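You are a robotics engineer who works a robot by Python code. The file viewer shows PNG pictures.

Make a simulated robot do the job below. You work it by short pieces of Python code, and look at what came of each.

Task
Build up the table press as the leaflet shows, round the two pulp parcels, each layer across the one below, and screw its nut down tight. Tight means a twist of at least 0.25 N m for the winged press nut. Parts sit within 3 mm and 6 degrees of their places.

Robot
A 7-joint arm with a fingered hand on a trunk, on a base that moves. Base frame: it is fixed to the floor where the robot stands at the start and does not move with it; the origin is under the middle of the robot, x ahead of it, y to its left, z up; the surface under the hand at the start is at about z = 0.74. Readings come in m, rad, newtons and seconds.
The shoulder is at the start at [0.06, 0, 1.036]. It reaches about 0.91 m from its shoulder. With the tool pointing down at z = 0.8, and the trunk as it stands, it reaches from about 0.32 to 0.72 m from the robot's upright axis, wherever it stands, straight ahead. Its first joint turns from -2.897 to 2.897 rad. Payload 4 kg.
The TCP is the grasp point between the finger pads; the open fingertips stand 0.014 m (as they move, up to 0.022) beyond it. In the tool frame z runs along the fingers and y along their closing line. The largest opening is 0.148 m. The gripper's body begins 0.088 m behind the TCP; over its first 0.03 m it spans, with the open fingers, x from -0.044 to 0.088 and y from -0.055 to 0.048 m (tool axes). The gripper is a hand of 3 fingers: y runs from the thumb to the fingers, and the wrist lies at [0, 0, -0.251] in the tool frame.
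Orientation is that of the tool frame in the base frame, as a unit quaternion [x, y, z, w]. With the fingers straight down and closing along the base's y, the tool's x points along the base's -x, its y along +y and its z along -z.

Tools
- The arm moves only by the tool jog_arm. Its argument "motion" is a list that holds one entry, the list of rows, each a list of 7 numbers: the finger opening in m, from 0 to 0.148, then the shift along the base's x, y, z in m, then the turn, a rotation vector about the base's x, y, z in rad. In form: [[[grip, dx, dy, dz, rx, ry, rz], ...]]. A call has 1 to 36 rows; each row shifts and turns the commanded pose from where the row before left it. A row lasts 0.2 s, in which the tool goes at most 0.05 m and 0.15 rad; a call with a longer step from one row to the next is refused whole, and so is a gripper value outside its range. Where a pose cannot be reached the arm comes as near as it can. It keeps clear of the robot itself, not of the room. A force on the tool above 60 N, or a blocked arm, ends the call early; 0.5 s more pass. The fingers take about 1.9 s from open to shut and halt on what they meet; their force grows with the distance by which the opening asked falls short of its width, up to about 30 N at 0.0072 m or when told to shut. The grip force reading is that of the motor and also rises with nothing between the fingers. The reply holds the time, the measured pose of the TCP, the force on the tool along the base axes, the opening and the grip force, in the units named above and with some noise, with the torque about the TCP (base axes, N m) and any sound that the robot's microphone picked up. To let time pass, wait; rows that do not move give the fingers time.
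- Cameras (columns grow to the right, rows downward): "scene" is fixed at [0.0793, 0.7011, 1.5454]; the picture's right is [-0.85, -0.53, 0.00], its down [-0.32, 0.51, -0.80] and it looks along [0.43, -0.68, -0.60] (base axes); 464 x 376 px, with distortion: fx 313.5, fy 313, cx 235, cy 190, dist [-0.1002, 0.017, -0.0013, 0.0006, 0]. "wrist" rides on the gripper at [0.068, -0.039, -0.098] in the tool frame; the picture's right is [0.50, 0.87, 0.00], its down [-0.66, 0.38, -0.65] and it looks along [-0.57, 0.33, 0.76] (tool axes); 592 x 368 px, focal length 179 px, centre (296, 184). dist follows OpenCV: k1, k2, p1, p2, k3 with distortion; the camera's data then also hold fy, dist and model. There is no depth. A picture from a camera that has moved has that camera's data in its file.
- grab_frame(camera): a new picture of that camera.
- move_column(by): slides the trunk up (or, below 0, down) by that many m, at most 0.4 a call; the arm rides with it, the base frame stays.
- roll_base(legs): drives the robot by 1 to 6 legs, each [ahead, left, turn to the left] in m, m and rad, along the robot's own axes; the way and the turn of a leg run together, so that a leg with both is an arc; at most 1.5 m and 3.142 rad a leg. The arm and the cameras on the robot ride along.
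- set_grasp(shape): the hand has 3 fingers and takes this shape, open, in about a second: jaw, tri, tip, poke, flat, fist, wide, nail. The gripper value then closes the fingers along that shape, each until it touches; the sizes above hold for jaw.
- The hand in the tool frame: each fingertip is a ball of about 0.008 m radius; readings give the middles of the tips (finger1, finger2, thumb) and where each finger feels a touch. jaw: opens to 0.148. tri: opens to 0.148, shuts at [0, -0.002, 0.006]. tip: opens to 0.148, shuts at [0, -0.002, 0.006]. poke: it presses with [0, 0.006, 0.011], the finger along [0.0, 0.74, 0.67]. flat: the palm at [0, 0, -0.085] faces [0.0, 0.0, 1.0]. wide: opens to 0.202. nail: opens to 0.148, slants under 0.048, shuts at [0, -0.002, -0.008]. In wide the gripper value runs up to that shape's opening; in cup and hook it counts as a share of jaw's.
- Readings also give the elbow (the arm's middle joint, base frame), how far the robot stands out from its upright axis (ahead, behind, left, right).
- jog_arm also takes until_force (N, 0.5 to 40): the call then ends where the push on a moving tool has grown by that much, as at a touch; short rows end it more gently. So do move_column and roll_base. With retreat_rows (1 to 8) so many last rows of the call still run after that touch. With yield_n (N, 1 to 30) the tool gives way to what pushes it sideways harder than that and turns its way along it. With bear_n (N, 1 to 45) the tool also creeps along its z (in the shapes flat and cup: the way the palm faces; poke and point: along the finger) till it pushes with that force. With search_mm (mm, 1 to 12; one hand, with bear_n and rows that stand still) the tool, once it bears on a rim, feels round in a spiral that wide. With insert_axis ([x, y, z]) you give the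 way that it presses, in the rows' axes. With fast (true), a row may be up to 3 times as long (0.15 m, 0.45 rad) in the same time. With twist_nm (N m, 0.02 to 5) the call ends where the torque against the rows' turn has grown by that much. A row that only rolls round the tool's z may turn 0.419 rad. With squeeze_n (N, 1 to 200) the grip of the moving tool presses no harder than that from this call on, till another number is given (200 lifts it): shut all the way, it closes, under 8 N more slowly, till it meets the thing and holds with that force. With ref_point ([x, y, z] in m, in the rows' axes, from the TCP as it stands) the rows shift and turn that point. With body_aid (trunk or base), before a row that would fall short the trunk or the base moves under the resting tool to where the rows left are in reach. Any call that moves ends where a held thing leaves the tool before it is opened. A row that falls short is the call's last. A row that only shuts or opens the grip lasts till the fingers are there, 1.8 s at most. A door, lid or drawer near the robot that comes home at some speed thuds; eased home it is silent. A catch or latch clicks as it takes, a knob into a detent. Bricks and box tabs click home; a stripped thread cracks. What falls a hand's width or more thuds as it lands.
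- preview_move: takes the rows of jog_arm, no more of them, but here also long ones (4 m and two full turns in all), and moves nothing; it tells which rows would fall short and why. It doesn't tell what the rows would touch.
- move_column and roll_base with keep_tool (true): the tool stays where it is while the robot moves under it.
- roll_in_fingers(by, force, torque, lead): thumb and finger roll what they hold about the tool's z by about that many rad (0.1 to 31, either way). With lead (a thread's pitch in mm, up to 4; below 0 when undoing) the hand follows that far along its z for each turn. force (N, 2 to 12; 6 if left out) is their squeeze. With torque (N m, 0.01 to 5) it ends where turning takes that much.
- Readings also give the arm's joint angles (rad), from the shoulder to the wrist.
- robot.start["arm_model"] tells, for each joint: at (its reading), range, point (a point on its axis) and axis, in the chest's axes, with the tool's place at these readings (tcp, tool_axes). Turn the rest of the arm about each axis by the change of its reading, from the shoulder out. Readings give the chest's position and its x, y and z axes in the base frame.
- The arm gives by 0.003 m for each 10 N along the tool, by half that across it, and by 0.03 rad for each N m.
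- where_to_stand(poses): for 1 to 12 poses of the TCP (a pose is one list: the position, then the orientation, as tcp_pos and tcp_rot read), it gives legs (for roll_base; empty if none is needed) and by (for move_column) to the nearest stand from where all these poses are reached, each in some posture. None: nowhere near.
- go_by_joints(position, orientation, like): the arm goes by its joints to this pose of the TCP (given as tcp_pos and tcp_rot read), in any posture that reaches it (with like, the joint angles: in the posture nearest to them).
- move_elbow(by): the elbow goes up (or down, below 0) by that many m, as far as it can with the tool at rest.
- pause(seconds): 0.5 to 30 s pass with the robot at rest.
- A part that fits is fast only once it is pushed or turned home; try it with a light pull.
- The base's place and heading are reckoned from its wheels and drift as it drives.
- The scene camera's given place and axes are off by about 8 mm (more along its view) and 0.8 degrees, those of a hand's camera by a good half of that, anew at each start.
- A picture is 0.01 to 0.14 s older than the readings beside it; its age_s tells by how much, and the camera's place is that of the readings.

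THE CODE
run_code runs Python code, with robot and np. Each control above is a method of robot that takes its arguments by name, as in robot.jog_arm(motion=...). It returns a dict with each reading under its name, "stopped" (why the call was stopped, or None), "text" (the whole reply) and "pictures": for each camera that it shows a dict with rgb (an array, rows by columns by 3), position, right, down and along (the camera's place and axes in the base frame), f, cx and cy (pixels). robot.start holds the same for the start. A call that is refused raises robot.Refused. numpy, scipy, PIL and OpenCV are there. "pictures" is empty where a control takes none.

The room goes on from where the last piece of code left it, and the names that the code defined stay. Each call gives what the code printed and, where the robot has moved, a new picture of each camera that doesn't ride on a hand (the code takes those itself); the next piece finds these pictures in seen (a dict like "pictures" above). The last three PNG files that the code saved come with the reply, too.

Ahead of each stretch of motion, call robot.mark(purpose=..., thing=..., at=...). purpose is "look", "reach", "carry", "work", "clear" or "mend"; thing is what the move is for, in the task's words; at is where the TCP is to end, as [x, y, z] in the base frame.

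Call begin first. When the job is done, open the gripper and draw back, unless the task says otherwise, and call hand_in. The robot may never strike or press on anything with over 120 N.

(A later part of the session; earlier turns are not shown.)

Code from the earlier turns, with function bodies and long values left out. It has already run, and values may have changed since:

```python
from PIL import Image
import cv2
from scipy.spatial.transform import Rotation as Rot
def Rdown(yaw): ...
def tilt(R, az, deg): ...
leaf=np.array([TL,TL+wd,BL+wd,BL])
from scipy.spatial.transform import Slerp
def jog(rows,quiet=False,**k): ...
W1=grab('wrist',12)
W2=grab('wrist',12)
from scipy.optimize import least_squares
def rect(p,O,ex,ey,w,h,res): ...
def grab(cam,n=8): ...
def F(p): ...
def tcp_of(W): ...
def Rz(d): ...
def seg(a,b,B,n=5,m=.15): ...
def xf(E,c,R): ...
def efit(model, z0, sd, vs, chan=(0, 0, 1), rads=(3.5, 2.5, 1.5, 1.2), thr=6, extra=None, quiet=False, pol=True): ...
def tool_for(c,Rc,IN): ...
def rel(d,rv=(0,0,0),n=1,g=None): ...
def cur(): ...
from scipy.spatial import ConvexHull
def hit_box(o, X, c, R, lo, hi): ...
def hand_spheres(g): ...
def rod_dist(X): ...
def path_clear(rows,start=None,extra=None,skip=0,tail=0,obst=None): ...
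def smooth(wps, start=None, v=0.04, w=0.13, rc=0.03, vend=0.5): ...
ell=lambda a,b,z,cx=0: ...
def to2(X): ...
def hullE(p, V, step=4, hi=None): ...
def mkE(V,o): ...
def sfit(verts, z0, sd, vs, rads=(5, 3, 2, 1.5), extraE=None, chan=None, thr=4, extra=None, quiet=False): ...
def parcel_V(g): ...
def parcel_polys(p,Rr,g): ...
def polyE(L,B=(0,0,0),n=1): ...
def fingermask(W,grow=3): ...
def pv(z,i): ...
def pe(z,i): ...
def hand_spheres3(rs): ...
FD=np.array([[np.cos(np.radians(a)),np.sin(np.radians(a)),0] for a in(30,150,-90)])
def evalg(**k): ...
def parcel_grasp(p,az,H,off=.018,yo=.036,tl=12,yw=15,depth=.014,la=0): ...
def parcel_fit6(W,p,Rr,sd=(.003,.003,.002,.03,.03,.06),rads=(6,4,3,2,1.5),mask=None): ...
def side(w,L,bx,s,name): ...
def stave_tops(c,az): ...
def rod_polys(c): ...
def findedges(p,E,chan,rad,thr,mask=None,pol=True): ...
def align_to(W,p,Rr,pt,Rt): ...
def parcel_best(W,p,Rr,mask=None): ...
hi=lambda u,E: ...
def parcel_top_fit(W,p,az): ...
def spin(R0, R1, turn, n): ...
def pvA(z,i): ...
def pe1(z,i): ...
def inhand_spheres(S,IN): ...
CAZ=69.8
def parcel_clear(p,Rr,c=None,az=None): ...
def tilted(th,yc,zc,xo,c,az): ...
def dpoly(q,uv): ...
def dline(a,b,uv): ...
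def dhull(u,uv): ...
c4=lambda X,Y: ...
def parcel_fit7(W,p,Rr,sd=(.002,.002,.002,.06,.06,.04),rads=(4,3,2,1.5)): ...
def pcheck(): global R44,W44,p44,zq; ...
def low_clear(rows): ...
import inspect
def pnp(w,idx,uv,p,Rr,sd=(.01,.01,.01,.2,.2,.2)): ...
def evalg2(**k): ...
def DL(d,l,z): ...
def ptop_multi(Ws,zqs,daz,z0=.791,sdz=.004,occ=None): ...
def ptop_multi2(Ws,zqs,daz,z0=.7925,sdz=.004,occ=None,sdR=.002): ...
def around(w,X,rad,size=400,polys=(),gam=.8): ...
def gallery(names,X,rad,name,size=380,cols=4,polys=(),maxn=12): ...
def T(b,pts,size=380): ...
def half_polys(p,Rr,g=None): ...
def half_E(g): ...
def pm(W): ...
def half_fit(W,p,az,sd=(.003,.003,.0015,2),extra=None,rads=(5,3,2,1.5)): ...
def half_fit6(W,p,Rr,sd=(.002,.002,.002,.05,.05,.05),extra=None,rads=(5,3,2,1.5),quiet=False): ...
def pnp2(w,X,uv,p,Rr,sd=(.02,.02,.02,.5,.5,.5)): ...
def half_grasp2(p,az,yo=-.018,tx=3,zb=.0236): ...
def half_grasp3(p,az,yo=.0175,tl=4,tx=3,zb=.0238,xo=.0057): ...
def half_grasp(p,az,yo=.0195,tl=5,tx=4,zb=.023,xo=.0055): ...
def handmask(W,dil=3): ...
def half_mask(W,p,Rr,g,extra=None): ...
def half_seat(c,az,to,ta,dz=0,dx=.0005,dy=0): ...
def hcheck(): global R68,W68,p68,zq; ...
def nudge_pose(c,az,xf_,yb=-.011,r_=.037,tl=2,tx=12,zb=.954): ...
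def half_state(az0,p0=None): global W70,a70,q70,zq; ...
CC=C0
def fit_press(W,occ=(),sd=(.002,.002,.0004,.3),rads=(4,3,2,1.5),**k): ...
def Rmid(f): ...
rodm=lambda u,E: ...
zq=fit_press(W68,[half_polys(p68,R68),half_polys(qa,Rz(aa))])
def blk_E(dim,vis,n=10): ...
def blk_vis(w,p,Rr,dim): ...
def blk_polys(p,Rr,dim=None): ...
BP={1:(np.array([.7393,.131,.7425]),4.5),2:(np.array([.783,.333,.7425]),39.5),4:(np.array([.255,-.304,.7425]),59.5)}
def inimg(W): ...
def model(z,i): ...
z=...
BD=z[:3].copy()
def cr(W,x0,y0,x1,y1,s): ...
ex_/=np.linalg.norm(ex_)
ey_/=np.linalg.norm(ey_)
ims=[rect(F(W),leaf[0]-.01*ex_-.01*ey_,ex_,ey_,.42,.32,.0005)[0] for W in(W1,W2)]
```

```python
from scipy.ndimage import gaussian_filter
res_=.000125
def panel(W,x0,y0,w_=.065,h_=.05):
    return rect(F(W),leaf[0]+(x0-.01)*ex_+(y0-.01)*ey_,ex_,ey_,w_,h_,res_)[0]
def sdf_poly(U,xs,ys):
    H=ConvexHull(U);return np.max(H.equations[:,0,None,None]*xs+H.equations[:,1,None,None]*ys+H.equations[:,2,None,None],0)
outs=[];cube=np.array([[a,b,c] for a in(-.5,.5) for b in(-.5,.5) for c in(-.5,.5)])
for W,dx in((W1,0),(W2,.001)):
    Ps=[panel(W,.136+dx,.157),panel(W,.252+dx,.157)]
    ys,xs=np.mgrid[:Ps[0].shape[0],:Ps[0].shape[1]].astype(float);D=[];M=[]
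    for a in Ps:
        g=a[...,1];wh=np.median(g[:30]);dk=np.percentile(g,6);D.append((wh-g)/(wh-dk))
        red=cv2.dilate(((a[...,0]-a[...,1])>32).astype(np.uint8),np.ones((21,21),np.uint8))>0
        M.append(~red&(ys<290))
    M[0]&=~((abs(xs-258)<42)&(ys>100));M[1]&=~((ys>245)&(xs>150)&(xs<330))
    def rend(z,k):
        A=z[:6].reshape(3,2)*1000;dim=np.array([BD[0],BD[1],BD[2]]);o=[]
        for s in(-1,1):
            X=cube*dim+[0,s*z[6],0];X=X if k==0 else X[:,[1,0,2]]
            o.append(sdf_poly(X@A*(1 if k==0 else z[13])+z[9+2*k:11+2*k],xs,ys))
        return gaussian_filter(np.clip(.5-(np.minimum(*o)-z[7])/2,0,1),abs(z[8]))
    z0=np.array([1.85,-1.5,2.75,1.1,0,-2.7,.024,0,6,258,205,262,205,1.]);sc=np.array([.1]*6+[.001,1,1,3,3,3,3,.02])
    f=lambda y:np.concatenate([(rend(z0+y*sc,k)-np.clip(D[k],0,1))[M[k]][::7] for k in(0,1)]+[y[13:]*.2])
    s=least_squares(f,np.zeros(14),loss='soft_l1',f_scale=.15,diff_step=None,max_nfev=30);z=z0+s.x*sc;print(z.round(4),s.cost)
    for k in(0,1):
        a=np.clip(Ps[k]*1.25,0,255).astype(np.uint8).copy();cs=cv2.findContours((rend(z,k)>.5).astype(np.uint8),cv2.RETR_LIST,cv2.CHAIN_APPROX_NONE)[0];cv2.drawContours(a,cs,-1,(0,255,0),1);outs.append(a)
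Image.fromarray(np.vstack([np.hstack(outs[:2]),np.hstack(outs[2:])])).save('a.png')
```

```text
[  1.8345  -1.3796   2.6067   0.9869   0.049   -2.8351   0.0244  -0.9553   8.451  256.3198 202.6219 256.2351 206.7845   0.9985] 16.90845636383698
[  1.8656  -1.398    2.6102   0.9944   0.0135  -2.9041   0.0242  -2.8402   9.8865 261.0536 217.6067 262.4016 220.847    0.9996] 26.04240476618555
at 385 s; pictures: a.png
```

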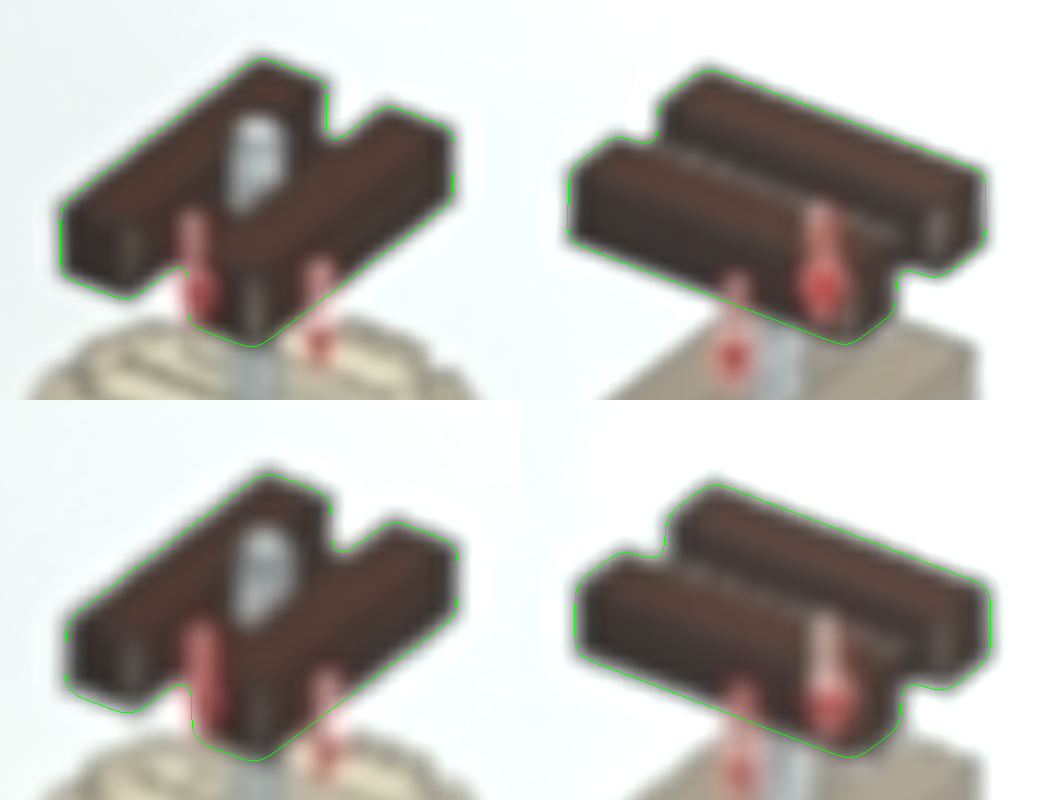

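```python
BE=.0243;CLT=.9585
def blk_grasp(p,azt,side,tl=6,tx=8,dep=.0108):
    R=tilt(tilt(Rdown(azt+90),azt+180,tl),azt-90*side,tx)
    C=np.array(p)+Rz(azt).apply([BD[0]/2+.0076-.0243,0,BD[2]-dep]);return C-R.apply([0,0,.005]),R
def blk_fit(W,p,az,sd=(.003,.003,.001,3),rads=(6,4,3,2,1.5),extra=None,quiet=False):
    w=F(W);E0=blk_E(BD,blk_vis(w,p,Rz(az),BD));m0=inimg(W);m=m0 if extra is None else (lambda u,E:m0(u,E)&extra(u,E))
    z=efit(lambda z,i:xf(E0,z[:3],Rz(z[3])),[*p,az],sd,[(w,m)],chan=None,rads=rads,thr=3,quiet=quiet);return z[:3],z[3]
def blk_fit6(W,p,Rr,sd=(.002,.002,.002,.03,.03,.03),rads=(4,3,2,1.5),extra=None):
    w=F(W);c=np.array([.03,0,.018]);E0=blk_E(BD,blk_vis(w,p,Rr,BD));E0[:,:3]-=c;m0=inimg(W);m=m0 if extra is None else (lambda u,E:m0(u,E)&extra(u,E))
    z=efit(lambda z,i:xf(E0,z[:3],Rot.from_rotvec(z[3:])*Rr),[*(p+Rr.apply(c)),0,0,0],sd,[(w,m)],chan=None,rads=rads,thr=3)
    Rn=Rot.from_rotvec(z[3:])*Rr;pn=z[:3]-Rn.apply(c);print('block',pn,Rn.as_euler('xyz',degrees=True));return pn,Rn
def blk_slot(c,azt,side,layer): return np.array([c[0],c[1],CLT+layer*BD[2]])+Rz(azt).apply([0,side*BE,0])
for side_ in(-1,1):
    Pw,Rw=blk_grasp(blk_slot(CC,CAZ-90,side_,0),CAZ-90,side_)
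    for g in(.031,.04): S=hand_spheres(g);d=rod_dist(Pw+Rw.apply(S[:,:3]))-S[:,3];print(side_,g,d[:27].min().round(4),d[27:].min().round(4))
Pg,Rg=blk_grasp(*BP[1],-1);print([Rz(-BP[1][1]).apply(Pg+Rg.apply(e*.0244+[0,0,.005])-BP[1][0]).round(4).tolist() for e in FD])
P,R=cur();r1=rel(DL(0,-.001,.008))+rel(DL(-.001,-.005,.022));P1=P+np.array(r1)[:,1:4].sum(0)
Rm=Slerp([0,1],Rot.concatenate([R,Rg]))([.1,.35])
r2=smooth([(P1+DL(0,-.002,.085),Rm[0],.044),(DL(.52,.12,1.09),Rm[1],.048),(Pg+DL(-.015,-.04,.10),Rg,.048),(Pg+[0,0,.032],Rg,.048)],start=(P1,R),v=.042)
print(path_clear(r1+r2).round(3)[:24],len(r2));print(robot.preview_move(motion=[r1+r2])['text'])
```

```text
-1 0.031 0.0014 0.0247
-1 0.04 0.0019 0.0247
1 0.031 0.0014 0.0247
1 0.04 0.0019 0.0247
[[0.0254, -0.0211, 0.0133], [0.0254, 0.0207, 0.0192], [0.0618, 0.0004, 0.0125]]
[0.006 0.006 0.009 0.011 0.011 0.011 0.011 0.011 0.009 0.017 0.018 0.019 0.016 0.022 0.027 0.037 0.043 0.047 0.054 0.065 0.079 0.095 0.111 0.127] 17
every row is in reach
fingertips at the last pose, as now bent (base frame): [[0.763, 0.108, 0.786], [0.758, 0.157, 0.793], [0.804, 0.136, 0.785]]
at 385 s; pictures: scene
```

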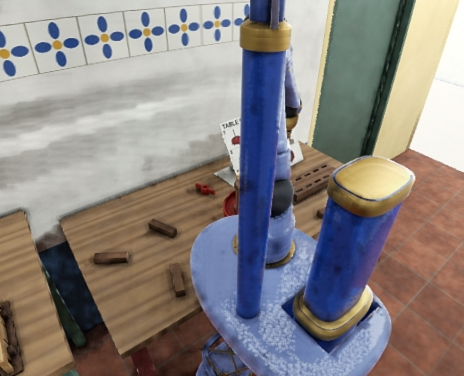

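```python
for tl,tx,dep in[(10,7,.0102),(10,5,.0098),(9,6,.0098),(11,6,.010),(12,6,.0102)]:
    o=[]
    for layer in(0,1):
        Pw,Rw=blk_grasp(blk_slot(CC,CAZ-90,1,layer),CAZ-90,1,tl,tx,dep)
        for g in(.031,.04): S=hand_spheres(g);d=rod_dist(Pw+Rw.apply(S[:,:3]))-S[:,3];o.append(d[:27].min())
    Pg,Rg=blk_grasp([0,0,0],0,1,tl,tx,dep);print(tl,tx,np.round(o,4),[(Pg+Rg.apply(e*.0244+[0,0,.005]))[2].round(4) for e in FD],(Pg+Rg.apply(FD[2]*.031+[0,0,.0055]))[2].round(4))
```

```text
10 7 [0.0051 0.005  0.0053 0.005 ] [np.float64(0.0203), np.float64(0.0152), np.float64(0.0114)] 0.0098
10 5 [0.0059 0.0057 0.0059 0.0057] [np.float64(0.02), np.float64(0.0163), np.float64(0.0118)] 0.0102
9 6 [0.0049 0.0047 0.0049 0.0047] [np.float64(0.0201), np.float64(0.0157), np.float64(0.0122)] 0.0107
11 6 [0.0063 0.006  0.0063 0.006 ] [np.float64(0.0204), np.float64(0.0159), np.float64(0.0112)] 0.0095
12 6 [0.0069 0.0066 0.0069 0.0066] [np.float64(0.0204), np.float64(0.0159), np.float64(0.0106)] 0.0087
at 385 s; pictures: none, as the robot has not moved
```

```python
BK=dict(tl=10,tx=6.5,dep=.0102)
Pg,Rg=blk_grasp(*BP[1],-1,**BK)
Rm=Slerp([0,1],Rot.concatenate([R,Rg]))([.1,.35])
r2=smooth([(P1+DL(0,-.002,.085),Rm[0],.044),(DL(.52,.12,1.09),Rm[1],.047),(Pg+DL(-.015,-.04,.10),Rg,.047),(Pg+[0,0,.032],Rg,.047)],start=(P1,R),v=.042)
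print(path_clear(r1+r2).min())
robot.mark(purpose='reach',thing='block',at=list(map(float,Pg)))
r=jog(r1+r2)
W76=grab('wrist');w=F(W76);pb,ab=blk_fit(W76,*BP[1])
side(w,blk_polys(pb,Rz(ab)),(190,60,430,280),3.2,'a.png')
```

```text
0.005679864335411766
t 389.4 P [0.7759 0.1352 0.7939] F [1.1, -0.2, 0.1] M [0.0, -0.01, -0.02] gap 0.0458 gf 0.0 stop None
    joints allow a turn about the tool's z of: [0.698, -6.283]
fit [0.7391 0.1319 0.7417 5.1651] 
  sd [0.0003 0.0004 0.0005 0.264 ] n [24] med 0.16
at 389 s; pictures: scene, a.png
```

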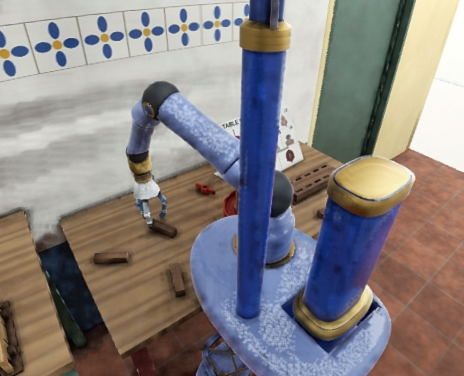

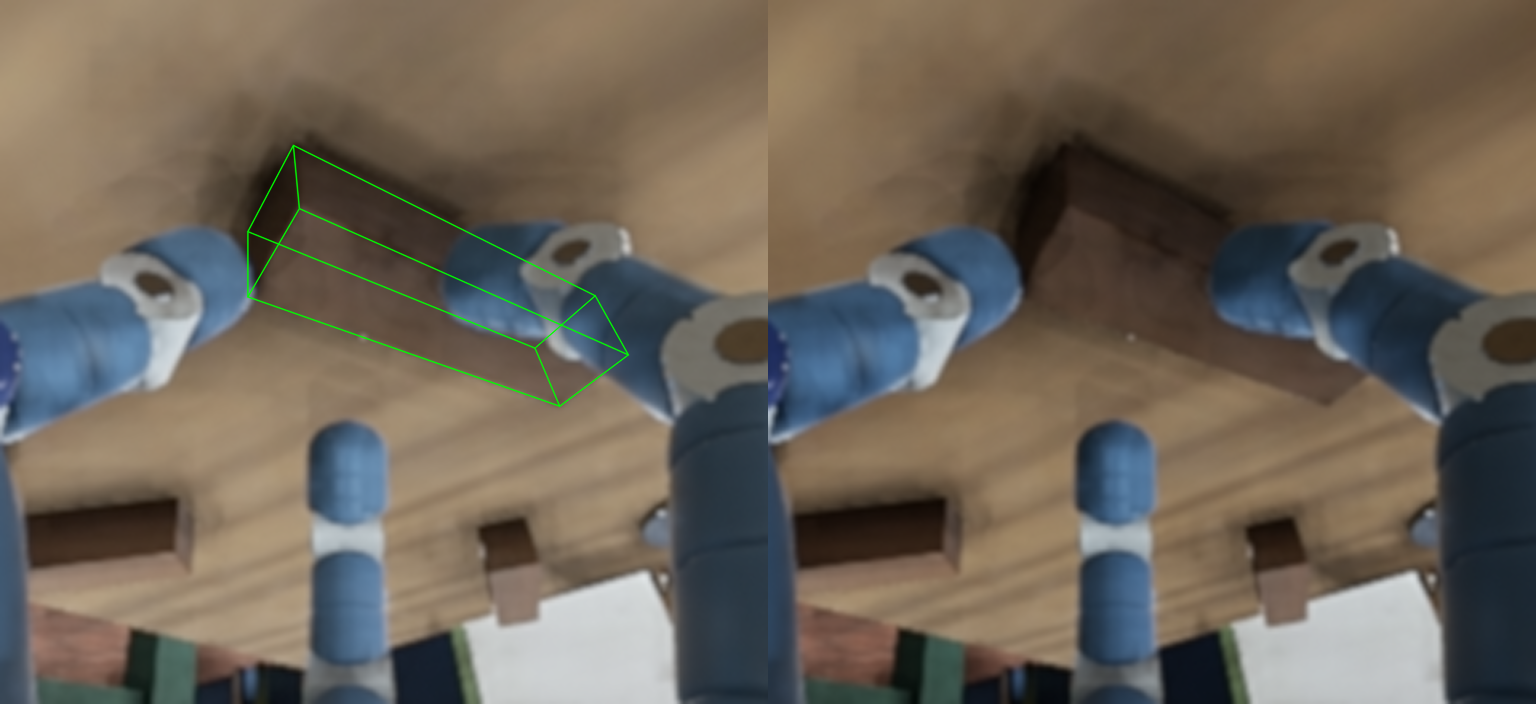

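```python
pb,ab=blk_fit(W76,np.array([*pb[:2],.7423]),ab,sd=(.002,.002,.0003,2),rads=(2,1.5))
Pg,Rg=blk_grasp(pb,ab,-1,**BK);P,R=tcp_of(W76);d=Pg-P;rv=(Rg*R.inv()).as_rotvec();print(d,rv)
r=jog(rel(d*[1,1,.3],rv,1)+rel(d*[0,0,.45],n=1)+rel(d*[0,0,.25],n=1))
if not r['stopped']:
    r=jog(rel([0,0,0],n=4,g=0),squeeze_n=15);print(r['fingertips'])
W77=grab('wrist');w=F(W77);P,R=tcp_of(W77);q,a=blk_fit(W77,pb,ab,sd=(.002,.002,.0007,2));BIN=(R.inv().apply(q-P),R.inv()*Rz(a))
for t in r['fingertips']: print(Rz(-a).apply(P+R.apply(t)-q))
side(w,blk_polys(q,Rz(a)),(190,60,430,280),3.2,'a.png')
```

```text
fit [0.7392 0.1317 0.7421 5.2038] 
  sd [0.0003 0.0004 0.0005 0.284 ] n [24] med 0.17
[ 0.0004 -0.0001 -0.0315] [-0.0041 -0.0059  0.0091]
t 390.4 P [0.7765 0.1343 0.7633] F [0.3, 0.5, 0.0] M [0.01, 0.0, -0.01] gap 0.0458 gf 0.0 stop None
    joints allow a turn about the tool's z of: [0.698, -6.283]
t 392.0 P [0.7765 0.1345 0.7635] F [-0.3, 1.3, 0.2] M [0.0, -0.01, -0.02] gap 0.0298 gf 15.0 stop None
    mean force: [0.01, 0.06, 0.18]
    touch: [[0.0137, 0.0091, 0.0045], [-0.0137, 0.0095, 0.0055], [-0.0005, -0.0128, 0.0048]]
    joints allow a turn about the tool's z of: [0.698, -6.283]
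[[0.0185, 0.0094, 0.0056], [-0.0206, 0.0095, 0.0056], [0.0001, -0.0181, 0.004]]
fit [0.7396 0.1306 0.7455 4.2336] 
  sd [0.0003 0.0004 0.0005 0.2773] n [20] med 0.18
[ 0.0265 -0.0167  0.0106]
[0.0258 0.0221 0.0151]
[0.0536 0.0024 0.0097]
at 392 s; pictures: scene, a.png
```

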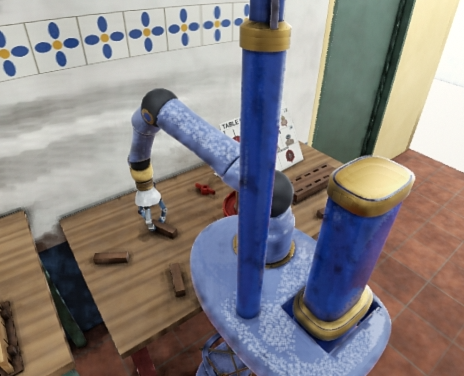

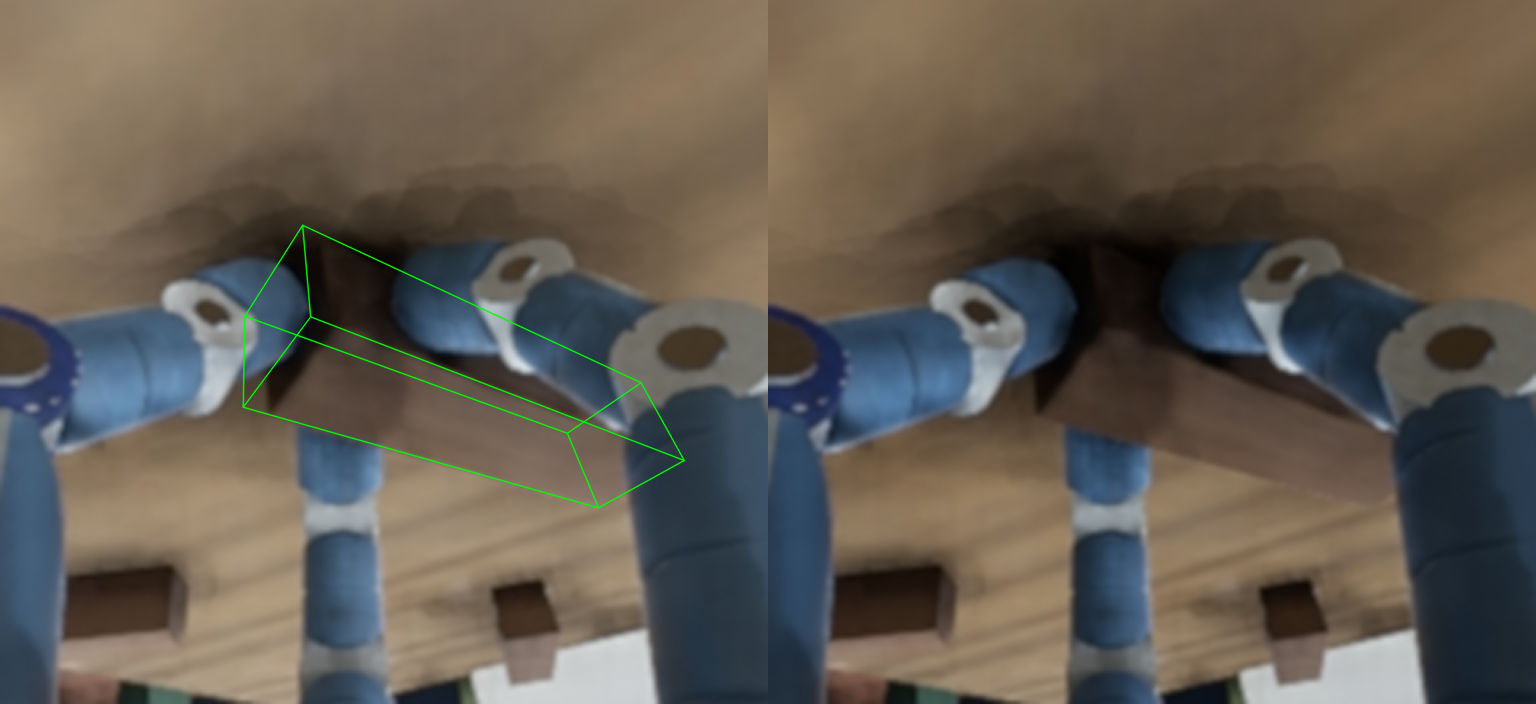

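```python
q,a=blk_fit(W77,pb+Rz(ab).apply([-.0055,0,0]),ab,sd=(.002,.002,.0005,2),rads=(4,3,2,1.5));BIN=(R.inv().apply(q-P),R.inv()*Rz(a))
for t in r['fingertips']: print(Rz(-a).apply(P+R.apply(t)-q))
side(w,blk_polys(q,Rz(a)),(190,60,430,280),3.2,'a.png')
BS=np.array([[x,y,z,.002] for x in np.linspace(-.052,.052,14) for y in(-.0114,.0114) for z in(.002,.024)])
ex=inhand_spheres(BS,BIN);Pseat,Rw=tool_for(blk_slot(CC,CAZ-90,-1,0),Rz(CAZ-90),BIN);P,R=cur()
Rm=Slerp([0,1],Rot.concatenate([R,Rw]))([.1,.6])
wps=[(P+DL(-.004,-.006,.05),Rm[0],None),(DL(.60,.20,1.05),Rm[1],None),(Pseat+DL(.01,.06,.118),Rw,None),(Pseat+DL(.004,-.012,.112),Rw,None),(Pseat+DL(.002,-.008,.075),Rw,None),(Pseat+DL(.001,-.004,.016),Rw,None)]
rows=rel([0,0,.006])+smooth(wps,start=(P+[0,0,.006],R),v=.036);print(len(rows),path_clear([[.028]+r_[1:] for r_ in rows],extra=ex).round(3)[20:])
print(robot.preview_move(motion=[rows])['text'])
```

```text
fit [0.7338 0.1304 0.7451 5.8971] 
  sd [0.0005 0.0008 0.0008 0.3188] n [23] med 0.21
[ 0.0317 -0.0179  0.011 ]
[0.0321 0.0209 0.0155]
[0.0594 0.0004 0.0101]
22 [0.141 0.132 0.122 0.113 0.102 0.092 0.08  0.069 0.059 0.049 0.04  0.033 0.025 0.024 0.023 0.021 0.015 0.016 0.013 0.011 0.01  0.009 0.009 0.008]
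every row is in reach
fingertips at the last pose, as now bent (base frame): [[0.504, -0.171, 0.985], [0.518, -0.135, 0.99], [0.537, -0.163, 0.984]]
at 392 s; pictures: scene, a.png
```

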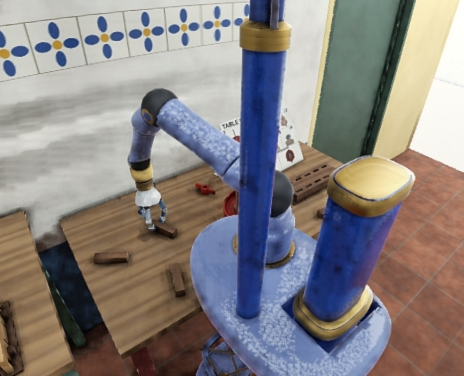

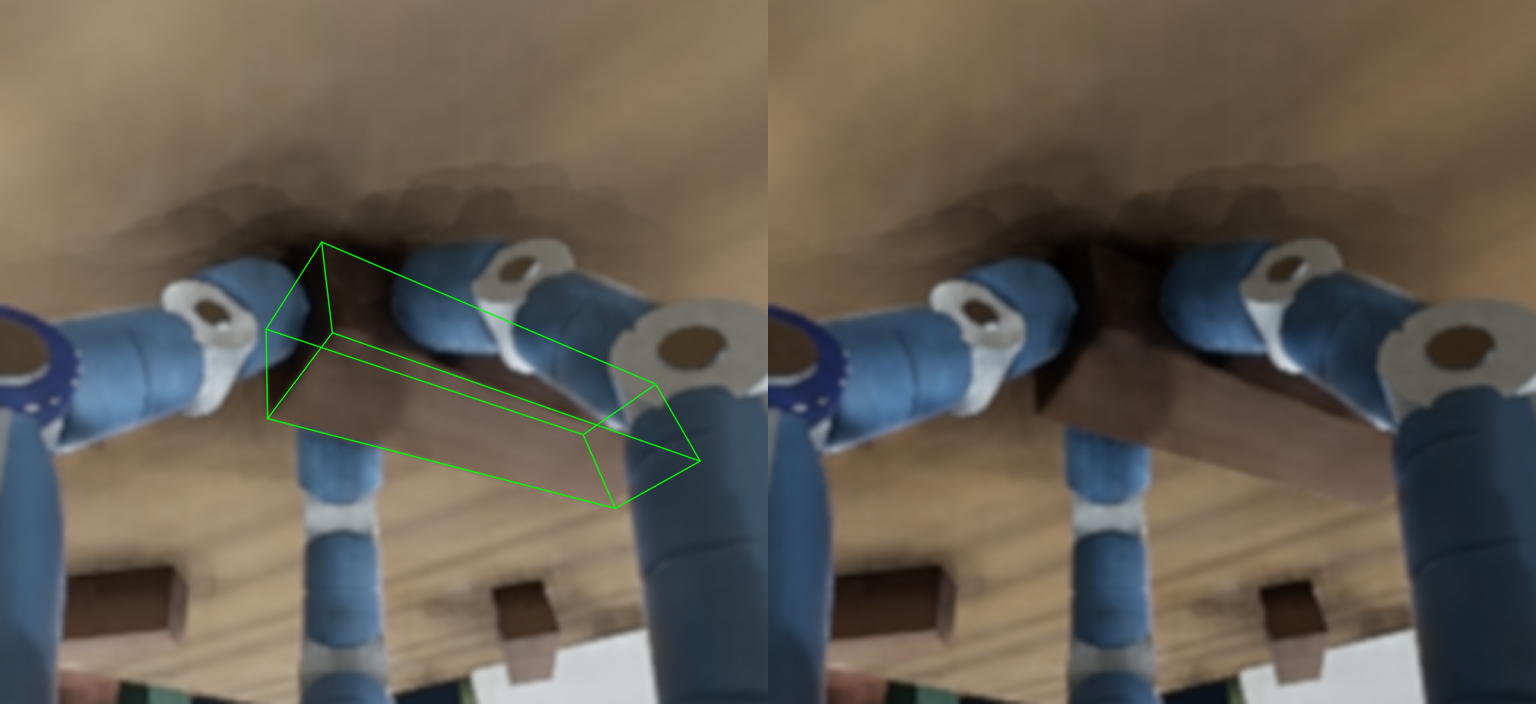

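```python
robot.mark(purpose='carry',thing='block',at=list(map(float,Pseat)))
r=jog(rows);print(r['fingertips'])
PLACED=[half_polys([*CC[:2],.931],Rz(CAZ-90)),half_polys([*CC[:2],.931],Rz(CAZ+88))]
def bcheck(box_=(170,40,430,280),sd=(.002,.002,.002,.03,.03,.03),init=None):
    global W78,p78,R78,zq
    W78=grab('wrist');w=F(W78);P,R=tcp_of(W78);p0,R0=init or (P+R.apply(BIN[0]),R*BIN[1])
    rodm=lambda u,E:~hit_box(w['position'],E[:,:3],CC,Rz(0),[-.009,-.009,0],[.009,.009,.258])
    p78,R78=blk_fit6(W78,p0,R0,sd=sd,extra=rodm);print('vs. BIN',R0.inv().apply(p78-p0),np.degrees((R0.inv()*R78).as_rotvec()))
    zq=fit_press(W78,[blk_polys(p78,R78)]+PLACED);side(w,blk_polys(p78,R78)+stave_tops(zq[:3],zq[3]),box_,3,'a.png')
bcheck()
```

```text
t 396.9 P [ 0.5203 -0.1543  0.9916] F [-1.2, -0.6, -0.8] M [-0.02, 0.0, -0.01] gap 0.0291 gf 10.6 stop None
    touch: [[0.0137, 0.0097, 0.0057], [-0.0144, 0.0105, 0.0051], [0.0, -0.0122, 0.0051]]
    joints allow a turn about the tool's z of: [1.396, -6.283]
[[0.0192, 0.0099, 0.0056], [-0.0186, 0.0106, 0.0051], [-0.0001, -0.0176, 0.0041]]
fit [ 0.5079 -0.1517  0.9927  0.0392 -0.0466  0.0098] 
  sd [0.0003 0.0018 0.0017 0.0202 0.0165 0.0142] n [20] med 0.13
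block [ 0.4804 -0.141   0.9739] [  2.8647  -1.6922 -19.6787]
vs. BIN [-0.0012  0.001  -0.0024] [ 3.0268 -1.7303  0.5587]
fit [ 0.4893 -0.1149  0.7954 70.0355] 
  sd [0.0001 0.0001 0.0002 0.1112] n [115] med 0.25
at 397 s; pictures: scene, a.png
```

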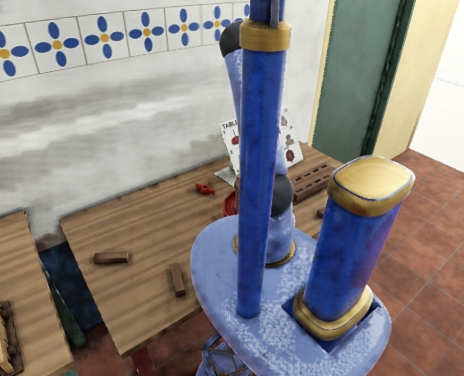

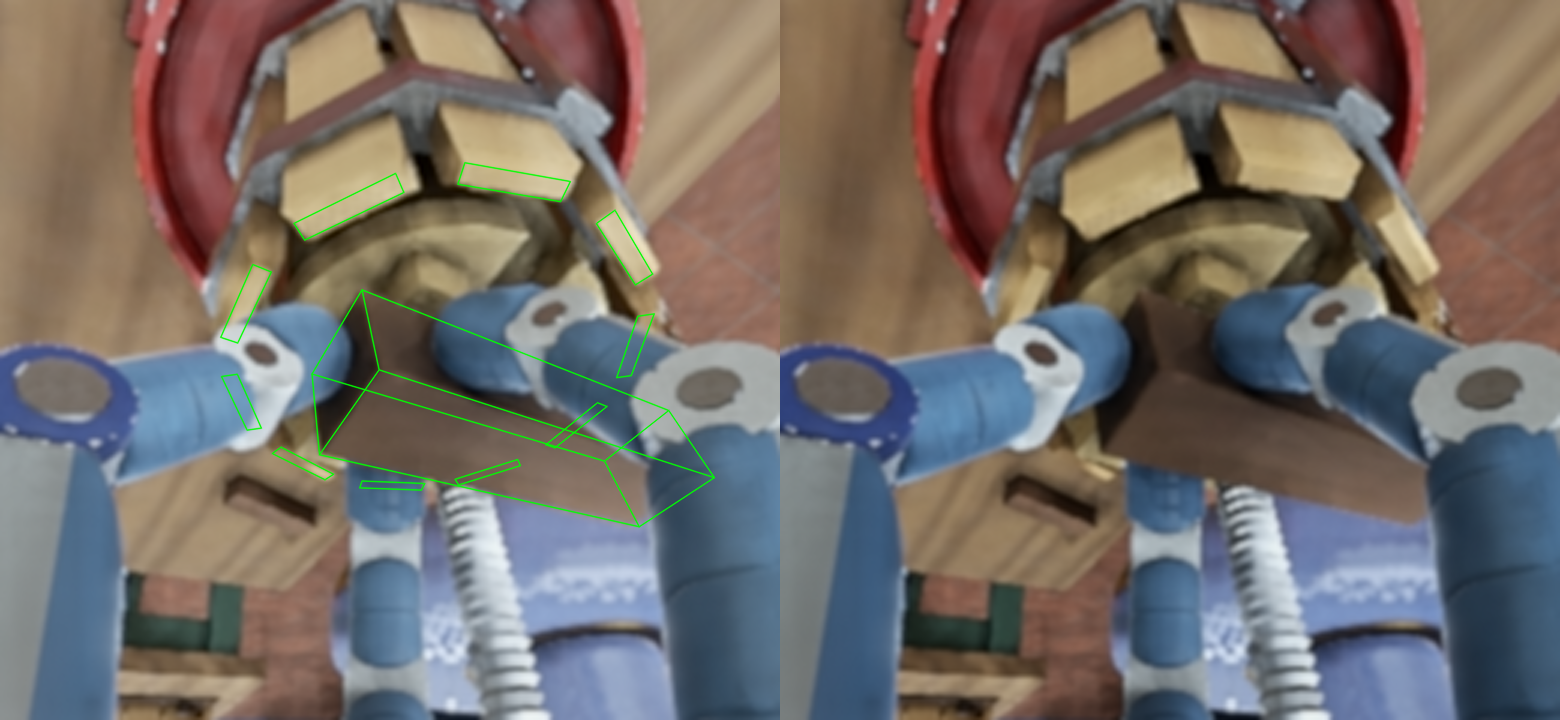

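```python
def blk_E2(dim,vis):
    L,Wd,H=dim;q=np.array([[1,1],[1,-1],[-1,-1],[-1,1]])*[L/2,Wd/2];E=[]
    for i in range(4):
        E.append(seg([*q[i],H],[*q[(i+1)%4],H],[0,0,0],7 if i%2==0 else 24,.12 if i%2==0 else .03))
        if vis[i]: E.append(seg([*q[i],0],[*q[(i+1)%4],0],[0,0,0],7 if i%2==0 else 24,.12 if i%2==0 else .03))
        if vis[i] or vis[i-1]: E.append(seg([*q[i],0],[*q[i],H],[0,0,0],5,.15))
    return np.vstack(E)
def blk_fit6(W,p,Rr,sd=(.002,.002,.002,.03,.03,.03),rads=(4,3,2,1.5),extra=None,held=True):
    w=F(W);c=np.array([.03,0,.018]);E0=blk_E2(BD,blk_vis(w,p,Rr,BD));E0[:,:3]-=c;m0=inimg(W);m=m0 if extra is None else (lambda u,E:m0(u,E)&extra(u,E))
    P,R=tcp_of(W);tips=P+R.apply(np.array(W['r']['fingertips']))
    def ex(z):
        Y=(Rot.from_rotvec(z[3:])*Rr).inv().apply(tips-z[:3])+c;return np.array([(Y[0,1]+Y[1,1])/2/.0005,(Y[2,0]-BD[0]/2-.0052)/.001])
    z=efit(lambda z,i:xf(E0,z[:3],Rot.from_rotvec(z[3:])*Rr),[*(p+Rr.apply(c)),0,0,0],sd,[(w,m)],chan=None,rads=rads,thr=3,extra=ex if held else None)
    Rn=Rot.from_rotvec(z[3:])*Rr;pn=z[:3]-Rn.apply(c);print('block',pn,Rn.as_euler('xyz',degrees=True),'tips',Rn.inv().apply(tips-pn).round(4).tolist());return pn,Rn
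bcheck(init=(p78,R78))
P,R=tcp_of(W78);print(Rz(90-zq[3]).apply(p78-blk_slot(zq,zq[3]-90,-1,0)))
```

```text
fit [ 0.5082 -0.1523  0.9931  0.0006 -0.0105 -0.0091] 
  sd [0.0002 0.0005 0.0005 0.0079 0.0108 0.0112] n [40] med 0.23
block [ 0.4811 -0.1412  0.974 ] [  3.1031  -2.245  -20.2071] tips [[0.0322, -0.0189, 0.0131], [0.0323, 0.0189, 0.0159], [0.0598, 0.0002, 0.01]]
vs. BIN [ 0.0007 -0.      0.0001] [ 0.2202 -0.5796 -0.4986]
fit [ 0.4894 -0.1149  0.7954 70.0187] 
  sd [0.0001 0.0001 0.0002 0.1103] n [115] med 0.25
[ 0.0012 -0.0033  0.0155]
at 397 s; pictures: a.png
```

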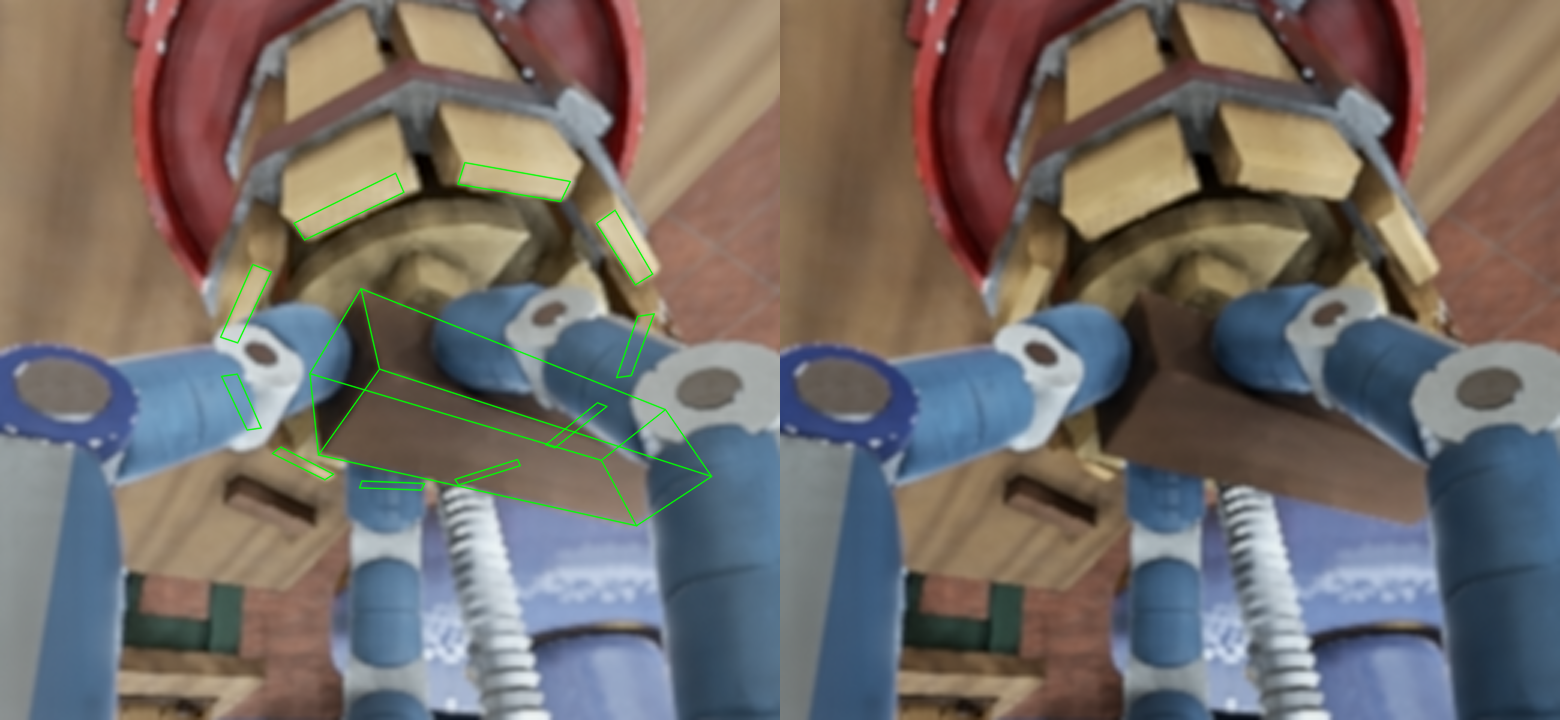

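```python
P,R=tcp_of(W78);BIN=(R.inv().apply(p78-P),R.inv()*R78)
pt=blk_slot(zq,zq[3]-90,-1,0)+[0,0,zq[2]-.7945+.004];Rt=Rz(zq[3]-90)*Rot.from_euler('xy',[.8,-.4],degrees=True)
d,rv=align_to(W78,p78,R78,pt,Rt);print(d,rv)
r=jog(rel(d*[1,1,.55],rv,1)+rel(d*[0,0,.45]))
if not r['stopped']: r=jog(rel([0,0,-.008],n=4),until_force=3)
bcheck();print(Rz(90-zq[3]).apply(p78-blk_slot(zq,zq[3]-90,-1,0)))
```

```text
[ 0.0008  0.0041 -0.0119] [-0.0267  0.044   0.003 ]
t 397.6 P [ 0.5192 -0.1523  0.9791] F [0.5, 0.8, 1.8] M [0.01, 0.02, 0.0] gap 0.0292 gf 10.7 stop None
    touch: [[0.0145, 0.0096, 0.0059], [-0.014, 0.0105, 0.0046], [0.0005, -0.0127, 0.0061]]
    joints allow a turn about the tool's z of: [1.396, -6.283]
t 398.6 P [ 0.5199 -0.1541  0.9778] F [0.3, 0.7, 0.7] M [-0.01, -0.03, -0.02] gap 0.029 gf 13.4 stop stopped in row 3: the force on the tool changed by as much as was asked; the commanded pose now lies on the row's line, as far along as the tool got
    touch: [[0.0129, 0.0104, 0.0044], [-0.016, 0.0118, 0.005], [-0.0001, -0.013, 0.0058]]
    joints allow a turn about the tool's z of: [1.396, -6.283]
    stopped in row 3: the force on the tool changed by as much as was asked; the commanded pose now lies on the row's line, as far along as the tool got
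fit [ 0.5082 -0.1481  0.98    0.0111  0.0045  0.0101] 
  sd [0.0002 0.0005 0.0005 0.0075 0.0079 0.0085] n [43] med 0.14
block [ 0.4799 -0.1378  0.9622] [  1.5723   0.2901 -19.1288] tips [[0.0315, -0.0188, 0.0134], [0.0324, 0.0188, 0.0162], [0.0608, -0.0005, 0.0086]]
vs. BIN [-0.0002  0.001   0.0004] [0.5107 0.4681 0.5677]
fit [ 0.4884 -0.1139  0.7945 69.8487] 
  sd [0.0001 0.0001 0.0002 0.105 ] n [111] med 0.35
[ 0.0003 -0.001   0.0037]
at 399 s; pictures: scene, a.png
```

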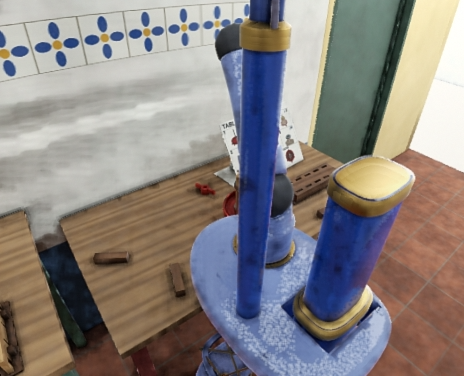

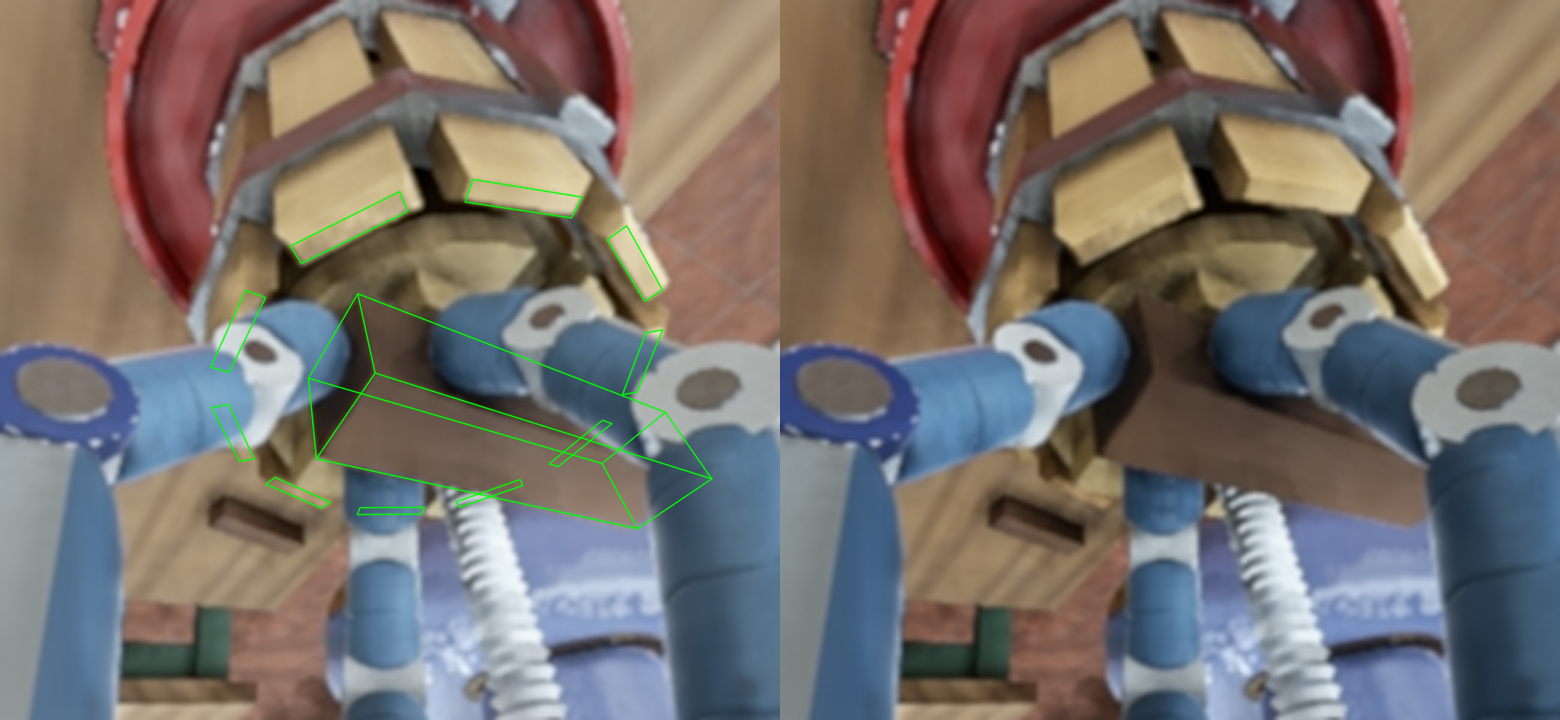

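```python
CLT=.961;P,R=cur()
robot.mark(purpose='clear',thing='block',at=list(map(float,P+[0,0,.035])))
r=jog(rel([0,0,0],n=1,g=0),squeeze_n=3)
r=jog(rel([0,0,.0003],g=.042)+rel(DL(.001,0,.008),g=.042)+rel(DL(.008,-.001,.027),g=.044))
def bstate(p0,a0,azt,side_,layer,box_=(170,40,430,280)):
    global W79,q79,a79,zq
    W79=grab('wrist');w=F(W79)
    rodm=lambda u,E:~hit_box(w['position'],E[:,:3],CC,Rz(0),[-.009,-.009,0],[.009,.009,.258])
    q79,Rq=blk_fit6(W79,p0,Rz(a0),sd=(.002,.002,.0015,.004,.004,.03),extra=rodm,held=False);a79=Rq.as_euler('xyz',degrees=True)[2]
    zq=fit_press(W79,[blk_polys(q79,Rq)]+PLACED);a=azt+zq[3]-CAZ
    print('offset (along, across, z)',Rz(-a).apply(q79-blk_slot(zq,a,side_,layer)-[0,0,zq[2]-.7945]),'turn',(a79-a+180)%360-180)
    side(w,blk_polys(q79,Rq)+stave_tops(zq[:3],zq[3]),box_,3,'a.png')
bstate(p78*[1,1,0]+[0,0,CLT],-19.3,CAZ-90,-1,0)
```

```text
t 399.8 P [ 0.5199 -0.1541  0.978 ] F [0.1, -0.5, 1.4] M [-0.01, 0.01, 0.0] gap 0.0303 gf 3.4 stop stopped in row 1: the held thing left the tool; the commanded pose is now the measured one
    mean force: [0.12, -0.03, 0.83]
    touch: [[0.0125, 0.0096, 0.0062], [-0.0155, 0.0102, 0.0048], -]
    joints allow a turn about the tool's z of: [1.396, -6.283]
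    stopped in row 1: the held thing left the tool; the commanded pose is now the measured one
t 401.5 P [ 0.5283 -0.1599  1.0137] F [0.6, 0.0, 0.4] M [0.01, -0.01, 0.02] gap 0.0437 gf 0.0 stop None
    joints allow a turn about the tool's z of: [1.396, -6.283]
fit [ 0.5085 -0.1499  0.9816  0.0009 -0.0017 -0.0323] 
  sd [0.0002 0.0006 0.0008 0.0039 0.0045 0.0054] n [55] med 0.26
block [ 0.4805 -0.139   0.9635] [  0.0815  -0.0755 -21.1501] tips [[0.0363, -0.0271, 0.0466], [0.0371, 0.0234, 0.0504], [0.0799, -0.0013, 0.0395]]
fit [ 0.4883 -0.1149  0.7943 69.4787] 
  sd [0.0001 0.0001 0.0002 0.0966] n [116] med 0.15
offset (along, across, z) [ 0.0012 -0.001   0.0027] turn -0.6288568142808515
at 402 s; pictures: scene, a.png
```

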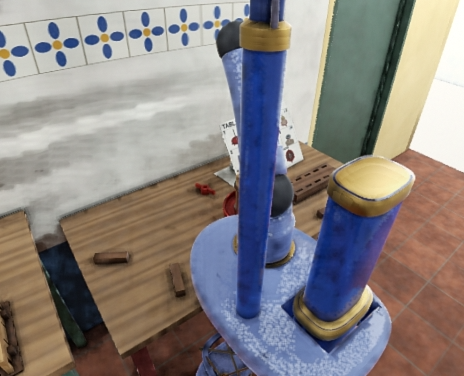

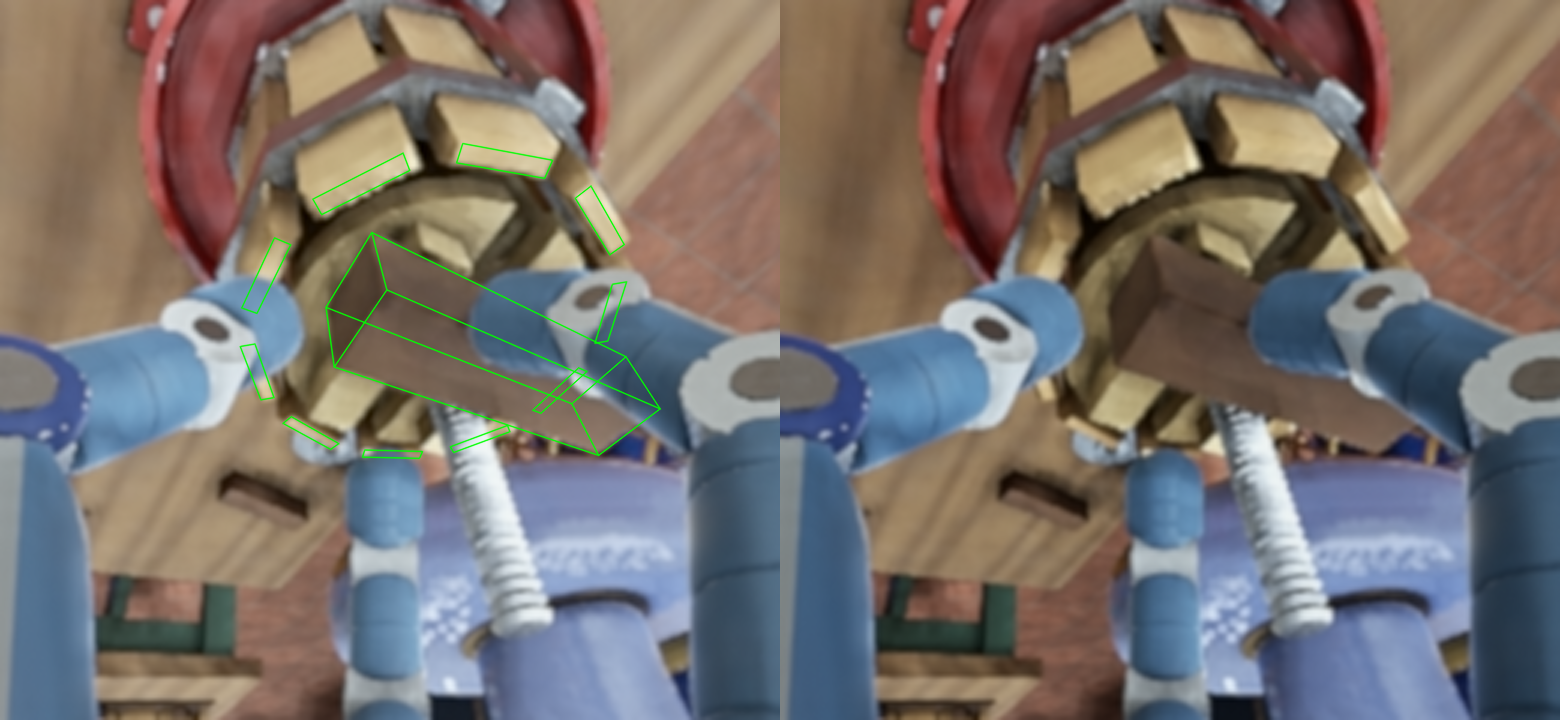

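```python
PLACED.append(blk_polys(q79,Rz(a79)));BL={1:(q79,a79)}
P,R=cur();Pg,Rg=blk_grasp(*BP[2],1,**BK)
Rm=Slerp([0,1],Rot.concatenate([R,Rg]))([.05,.25])
rows=smooth([(P+DL(.035,.015,.015),Rm[0],.047),(DL(.62,.18,1.01),Rm[1],.047),(Pg+DL(-.005,-.04,.09),Rg,.047),(Pg+[0,0,.032],Rg,.047)],v=.044)
print(path_clear(rows).min(),len(rows));print(robot.preview_move(motion=[rows])['text'])
robot.mark(purpose='reach',thing='block',at=list(map(float,Pg)))
r=jog(rows)
W76=grab('wrist');w=F(W76);pb,ab=blk_fit(W76,*BP[2])
side(w,blk_polys(pb,Rz(ab)),(190,60,430,280),3.2,'a.png')
```

```text
0.028896204730310383 18
every row is in reach
fingertips at the last pose, as now bent (base frame): [[0.818, 0.33, 0.795], [0.785, 0.37, 0.789], [0.837, 0.377, 0.784]]
t 405.8 P [0.8132 0.3606 0.7943] F [0.1, 0.0, 0.3] M [0.01, 0.0, 0.02] gap 0.0468 gf 0.0 stop None
    joints allow a turn about the tool's z of: [0.524, -6.283]
fit [ 0.7829  0.3349  0.7426 38.5557] 
  sd [0.0004 0.0002 0.0004 0.2474] n [28] med 0.3
at 406 s; pictures: scene, a.png
```

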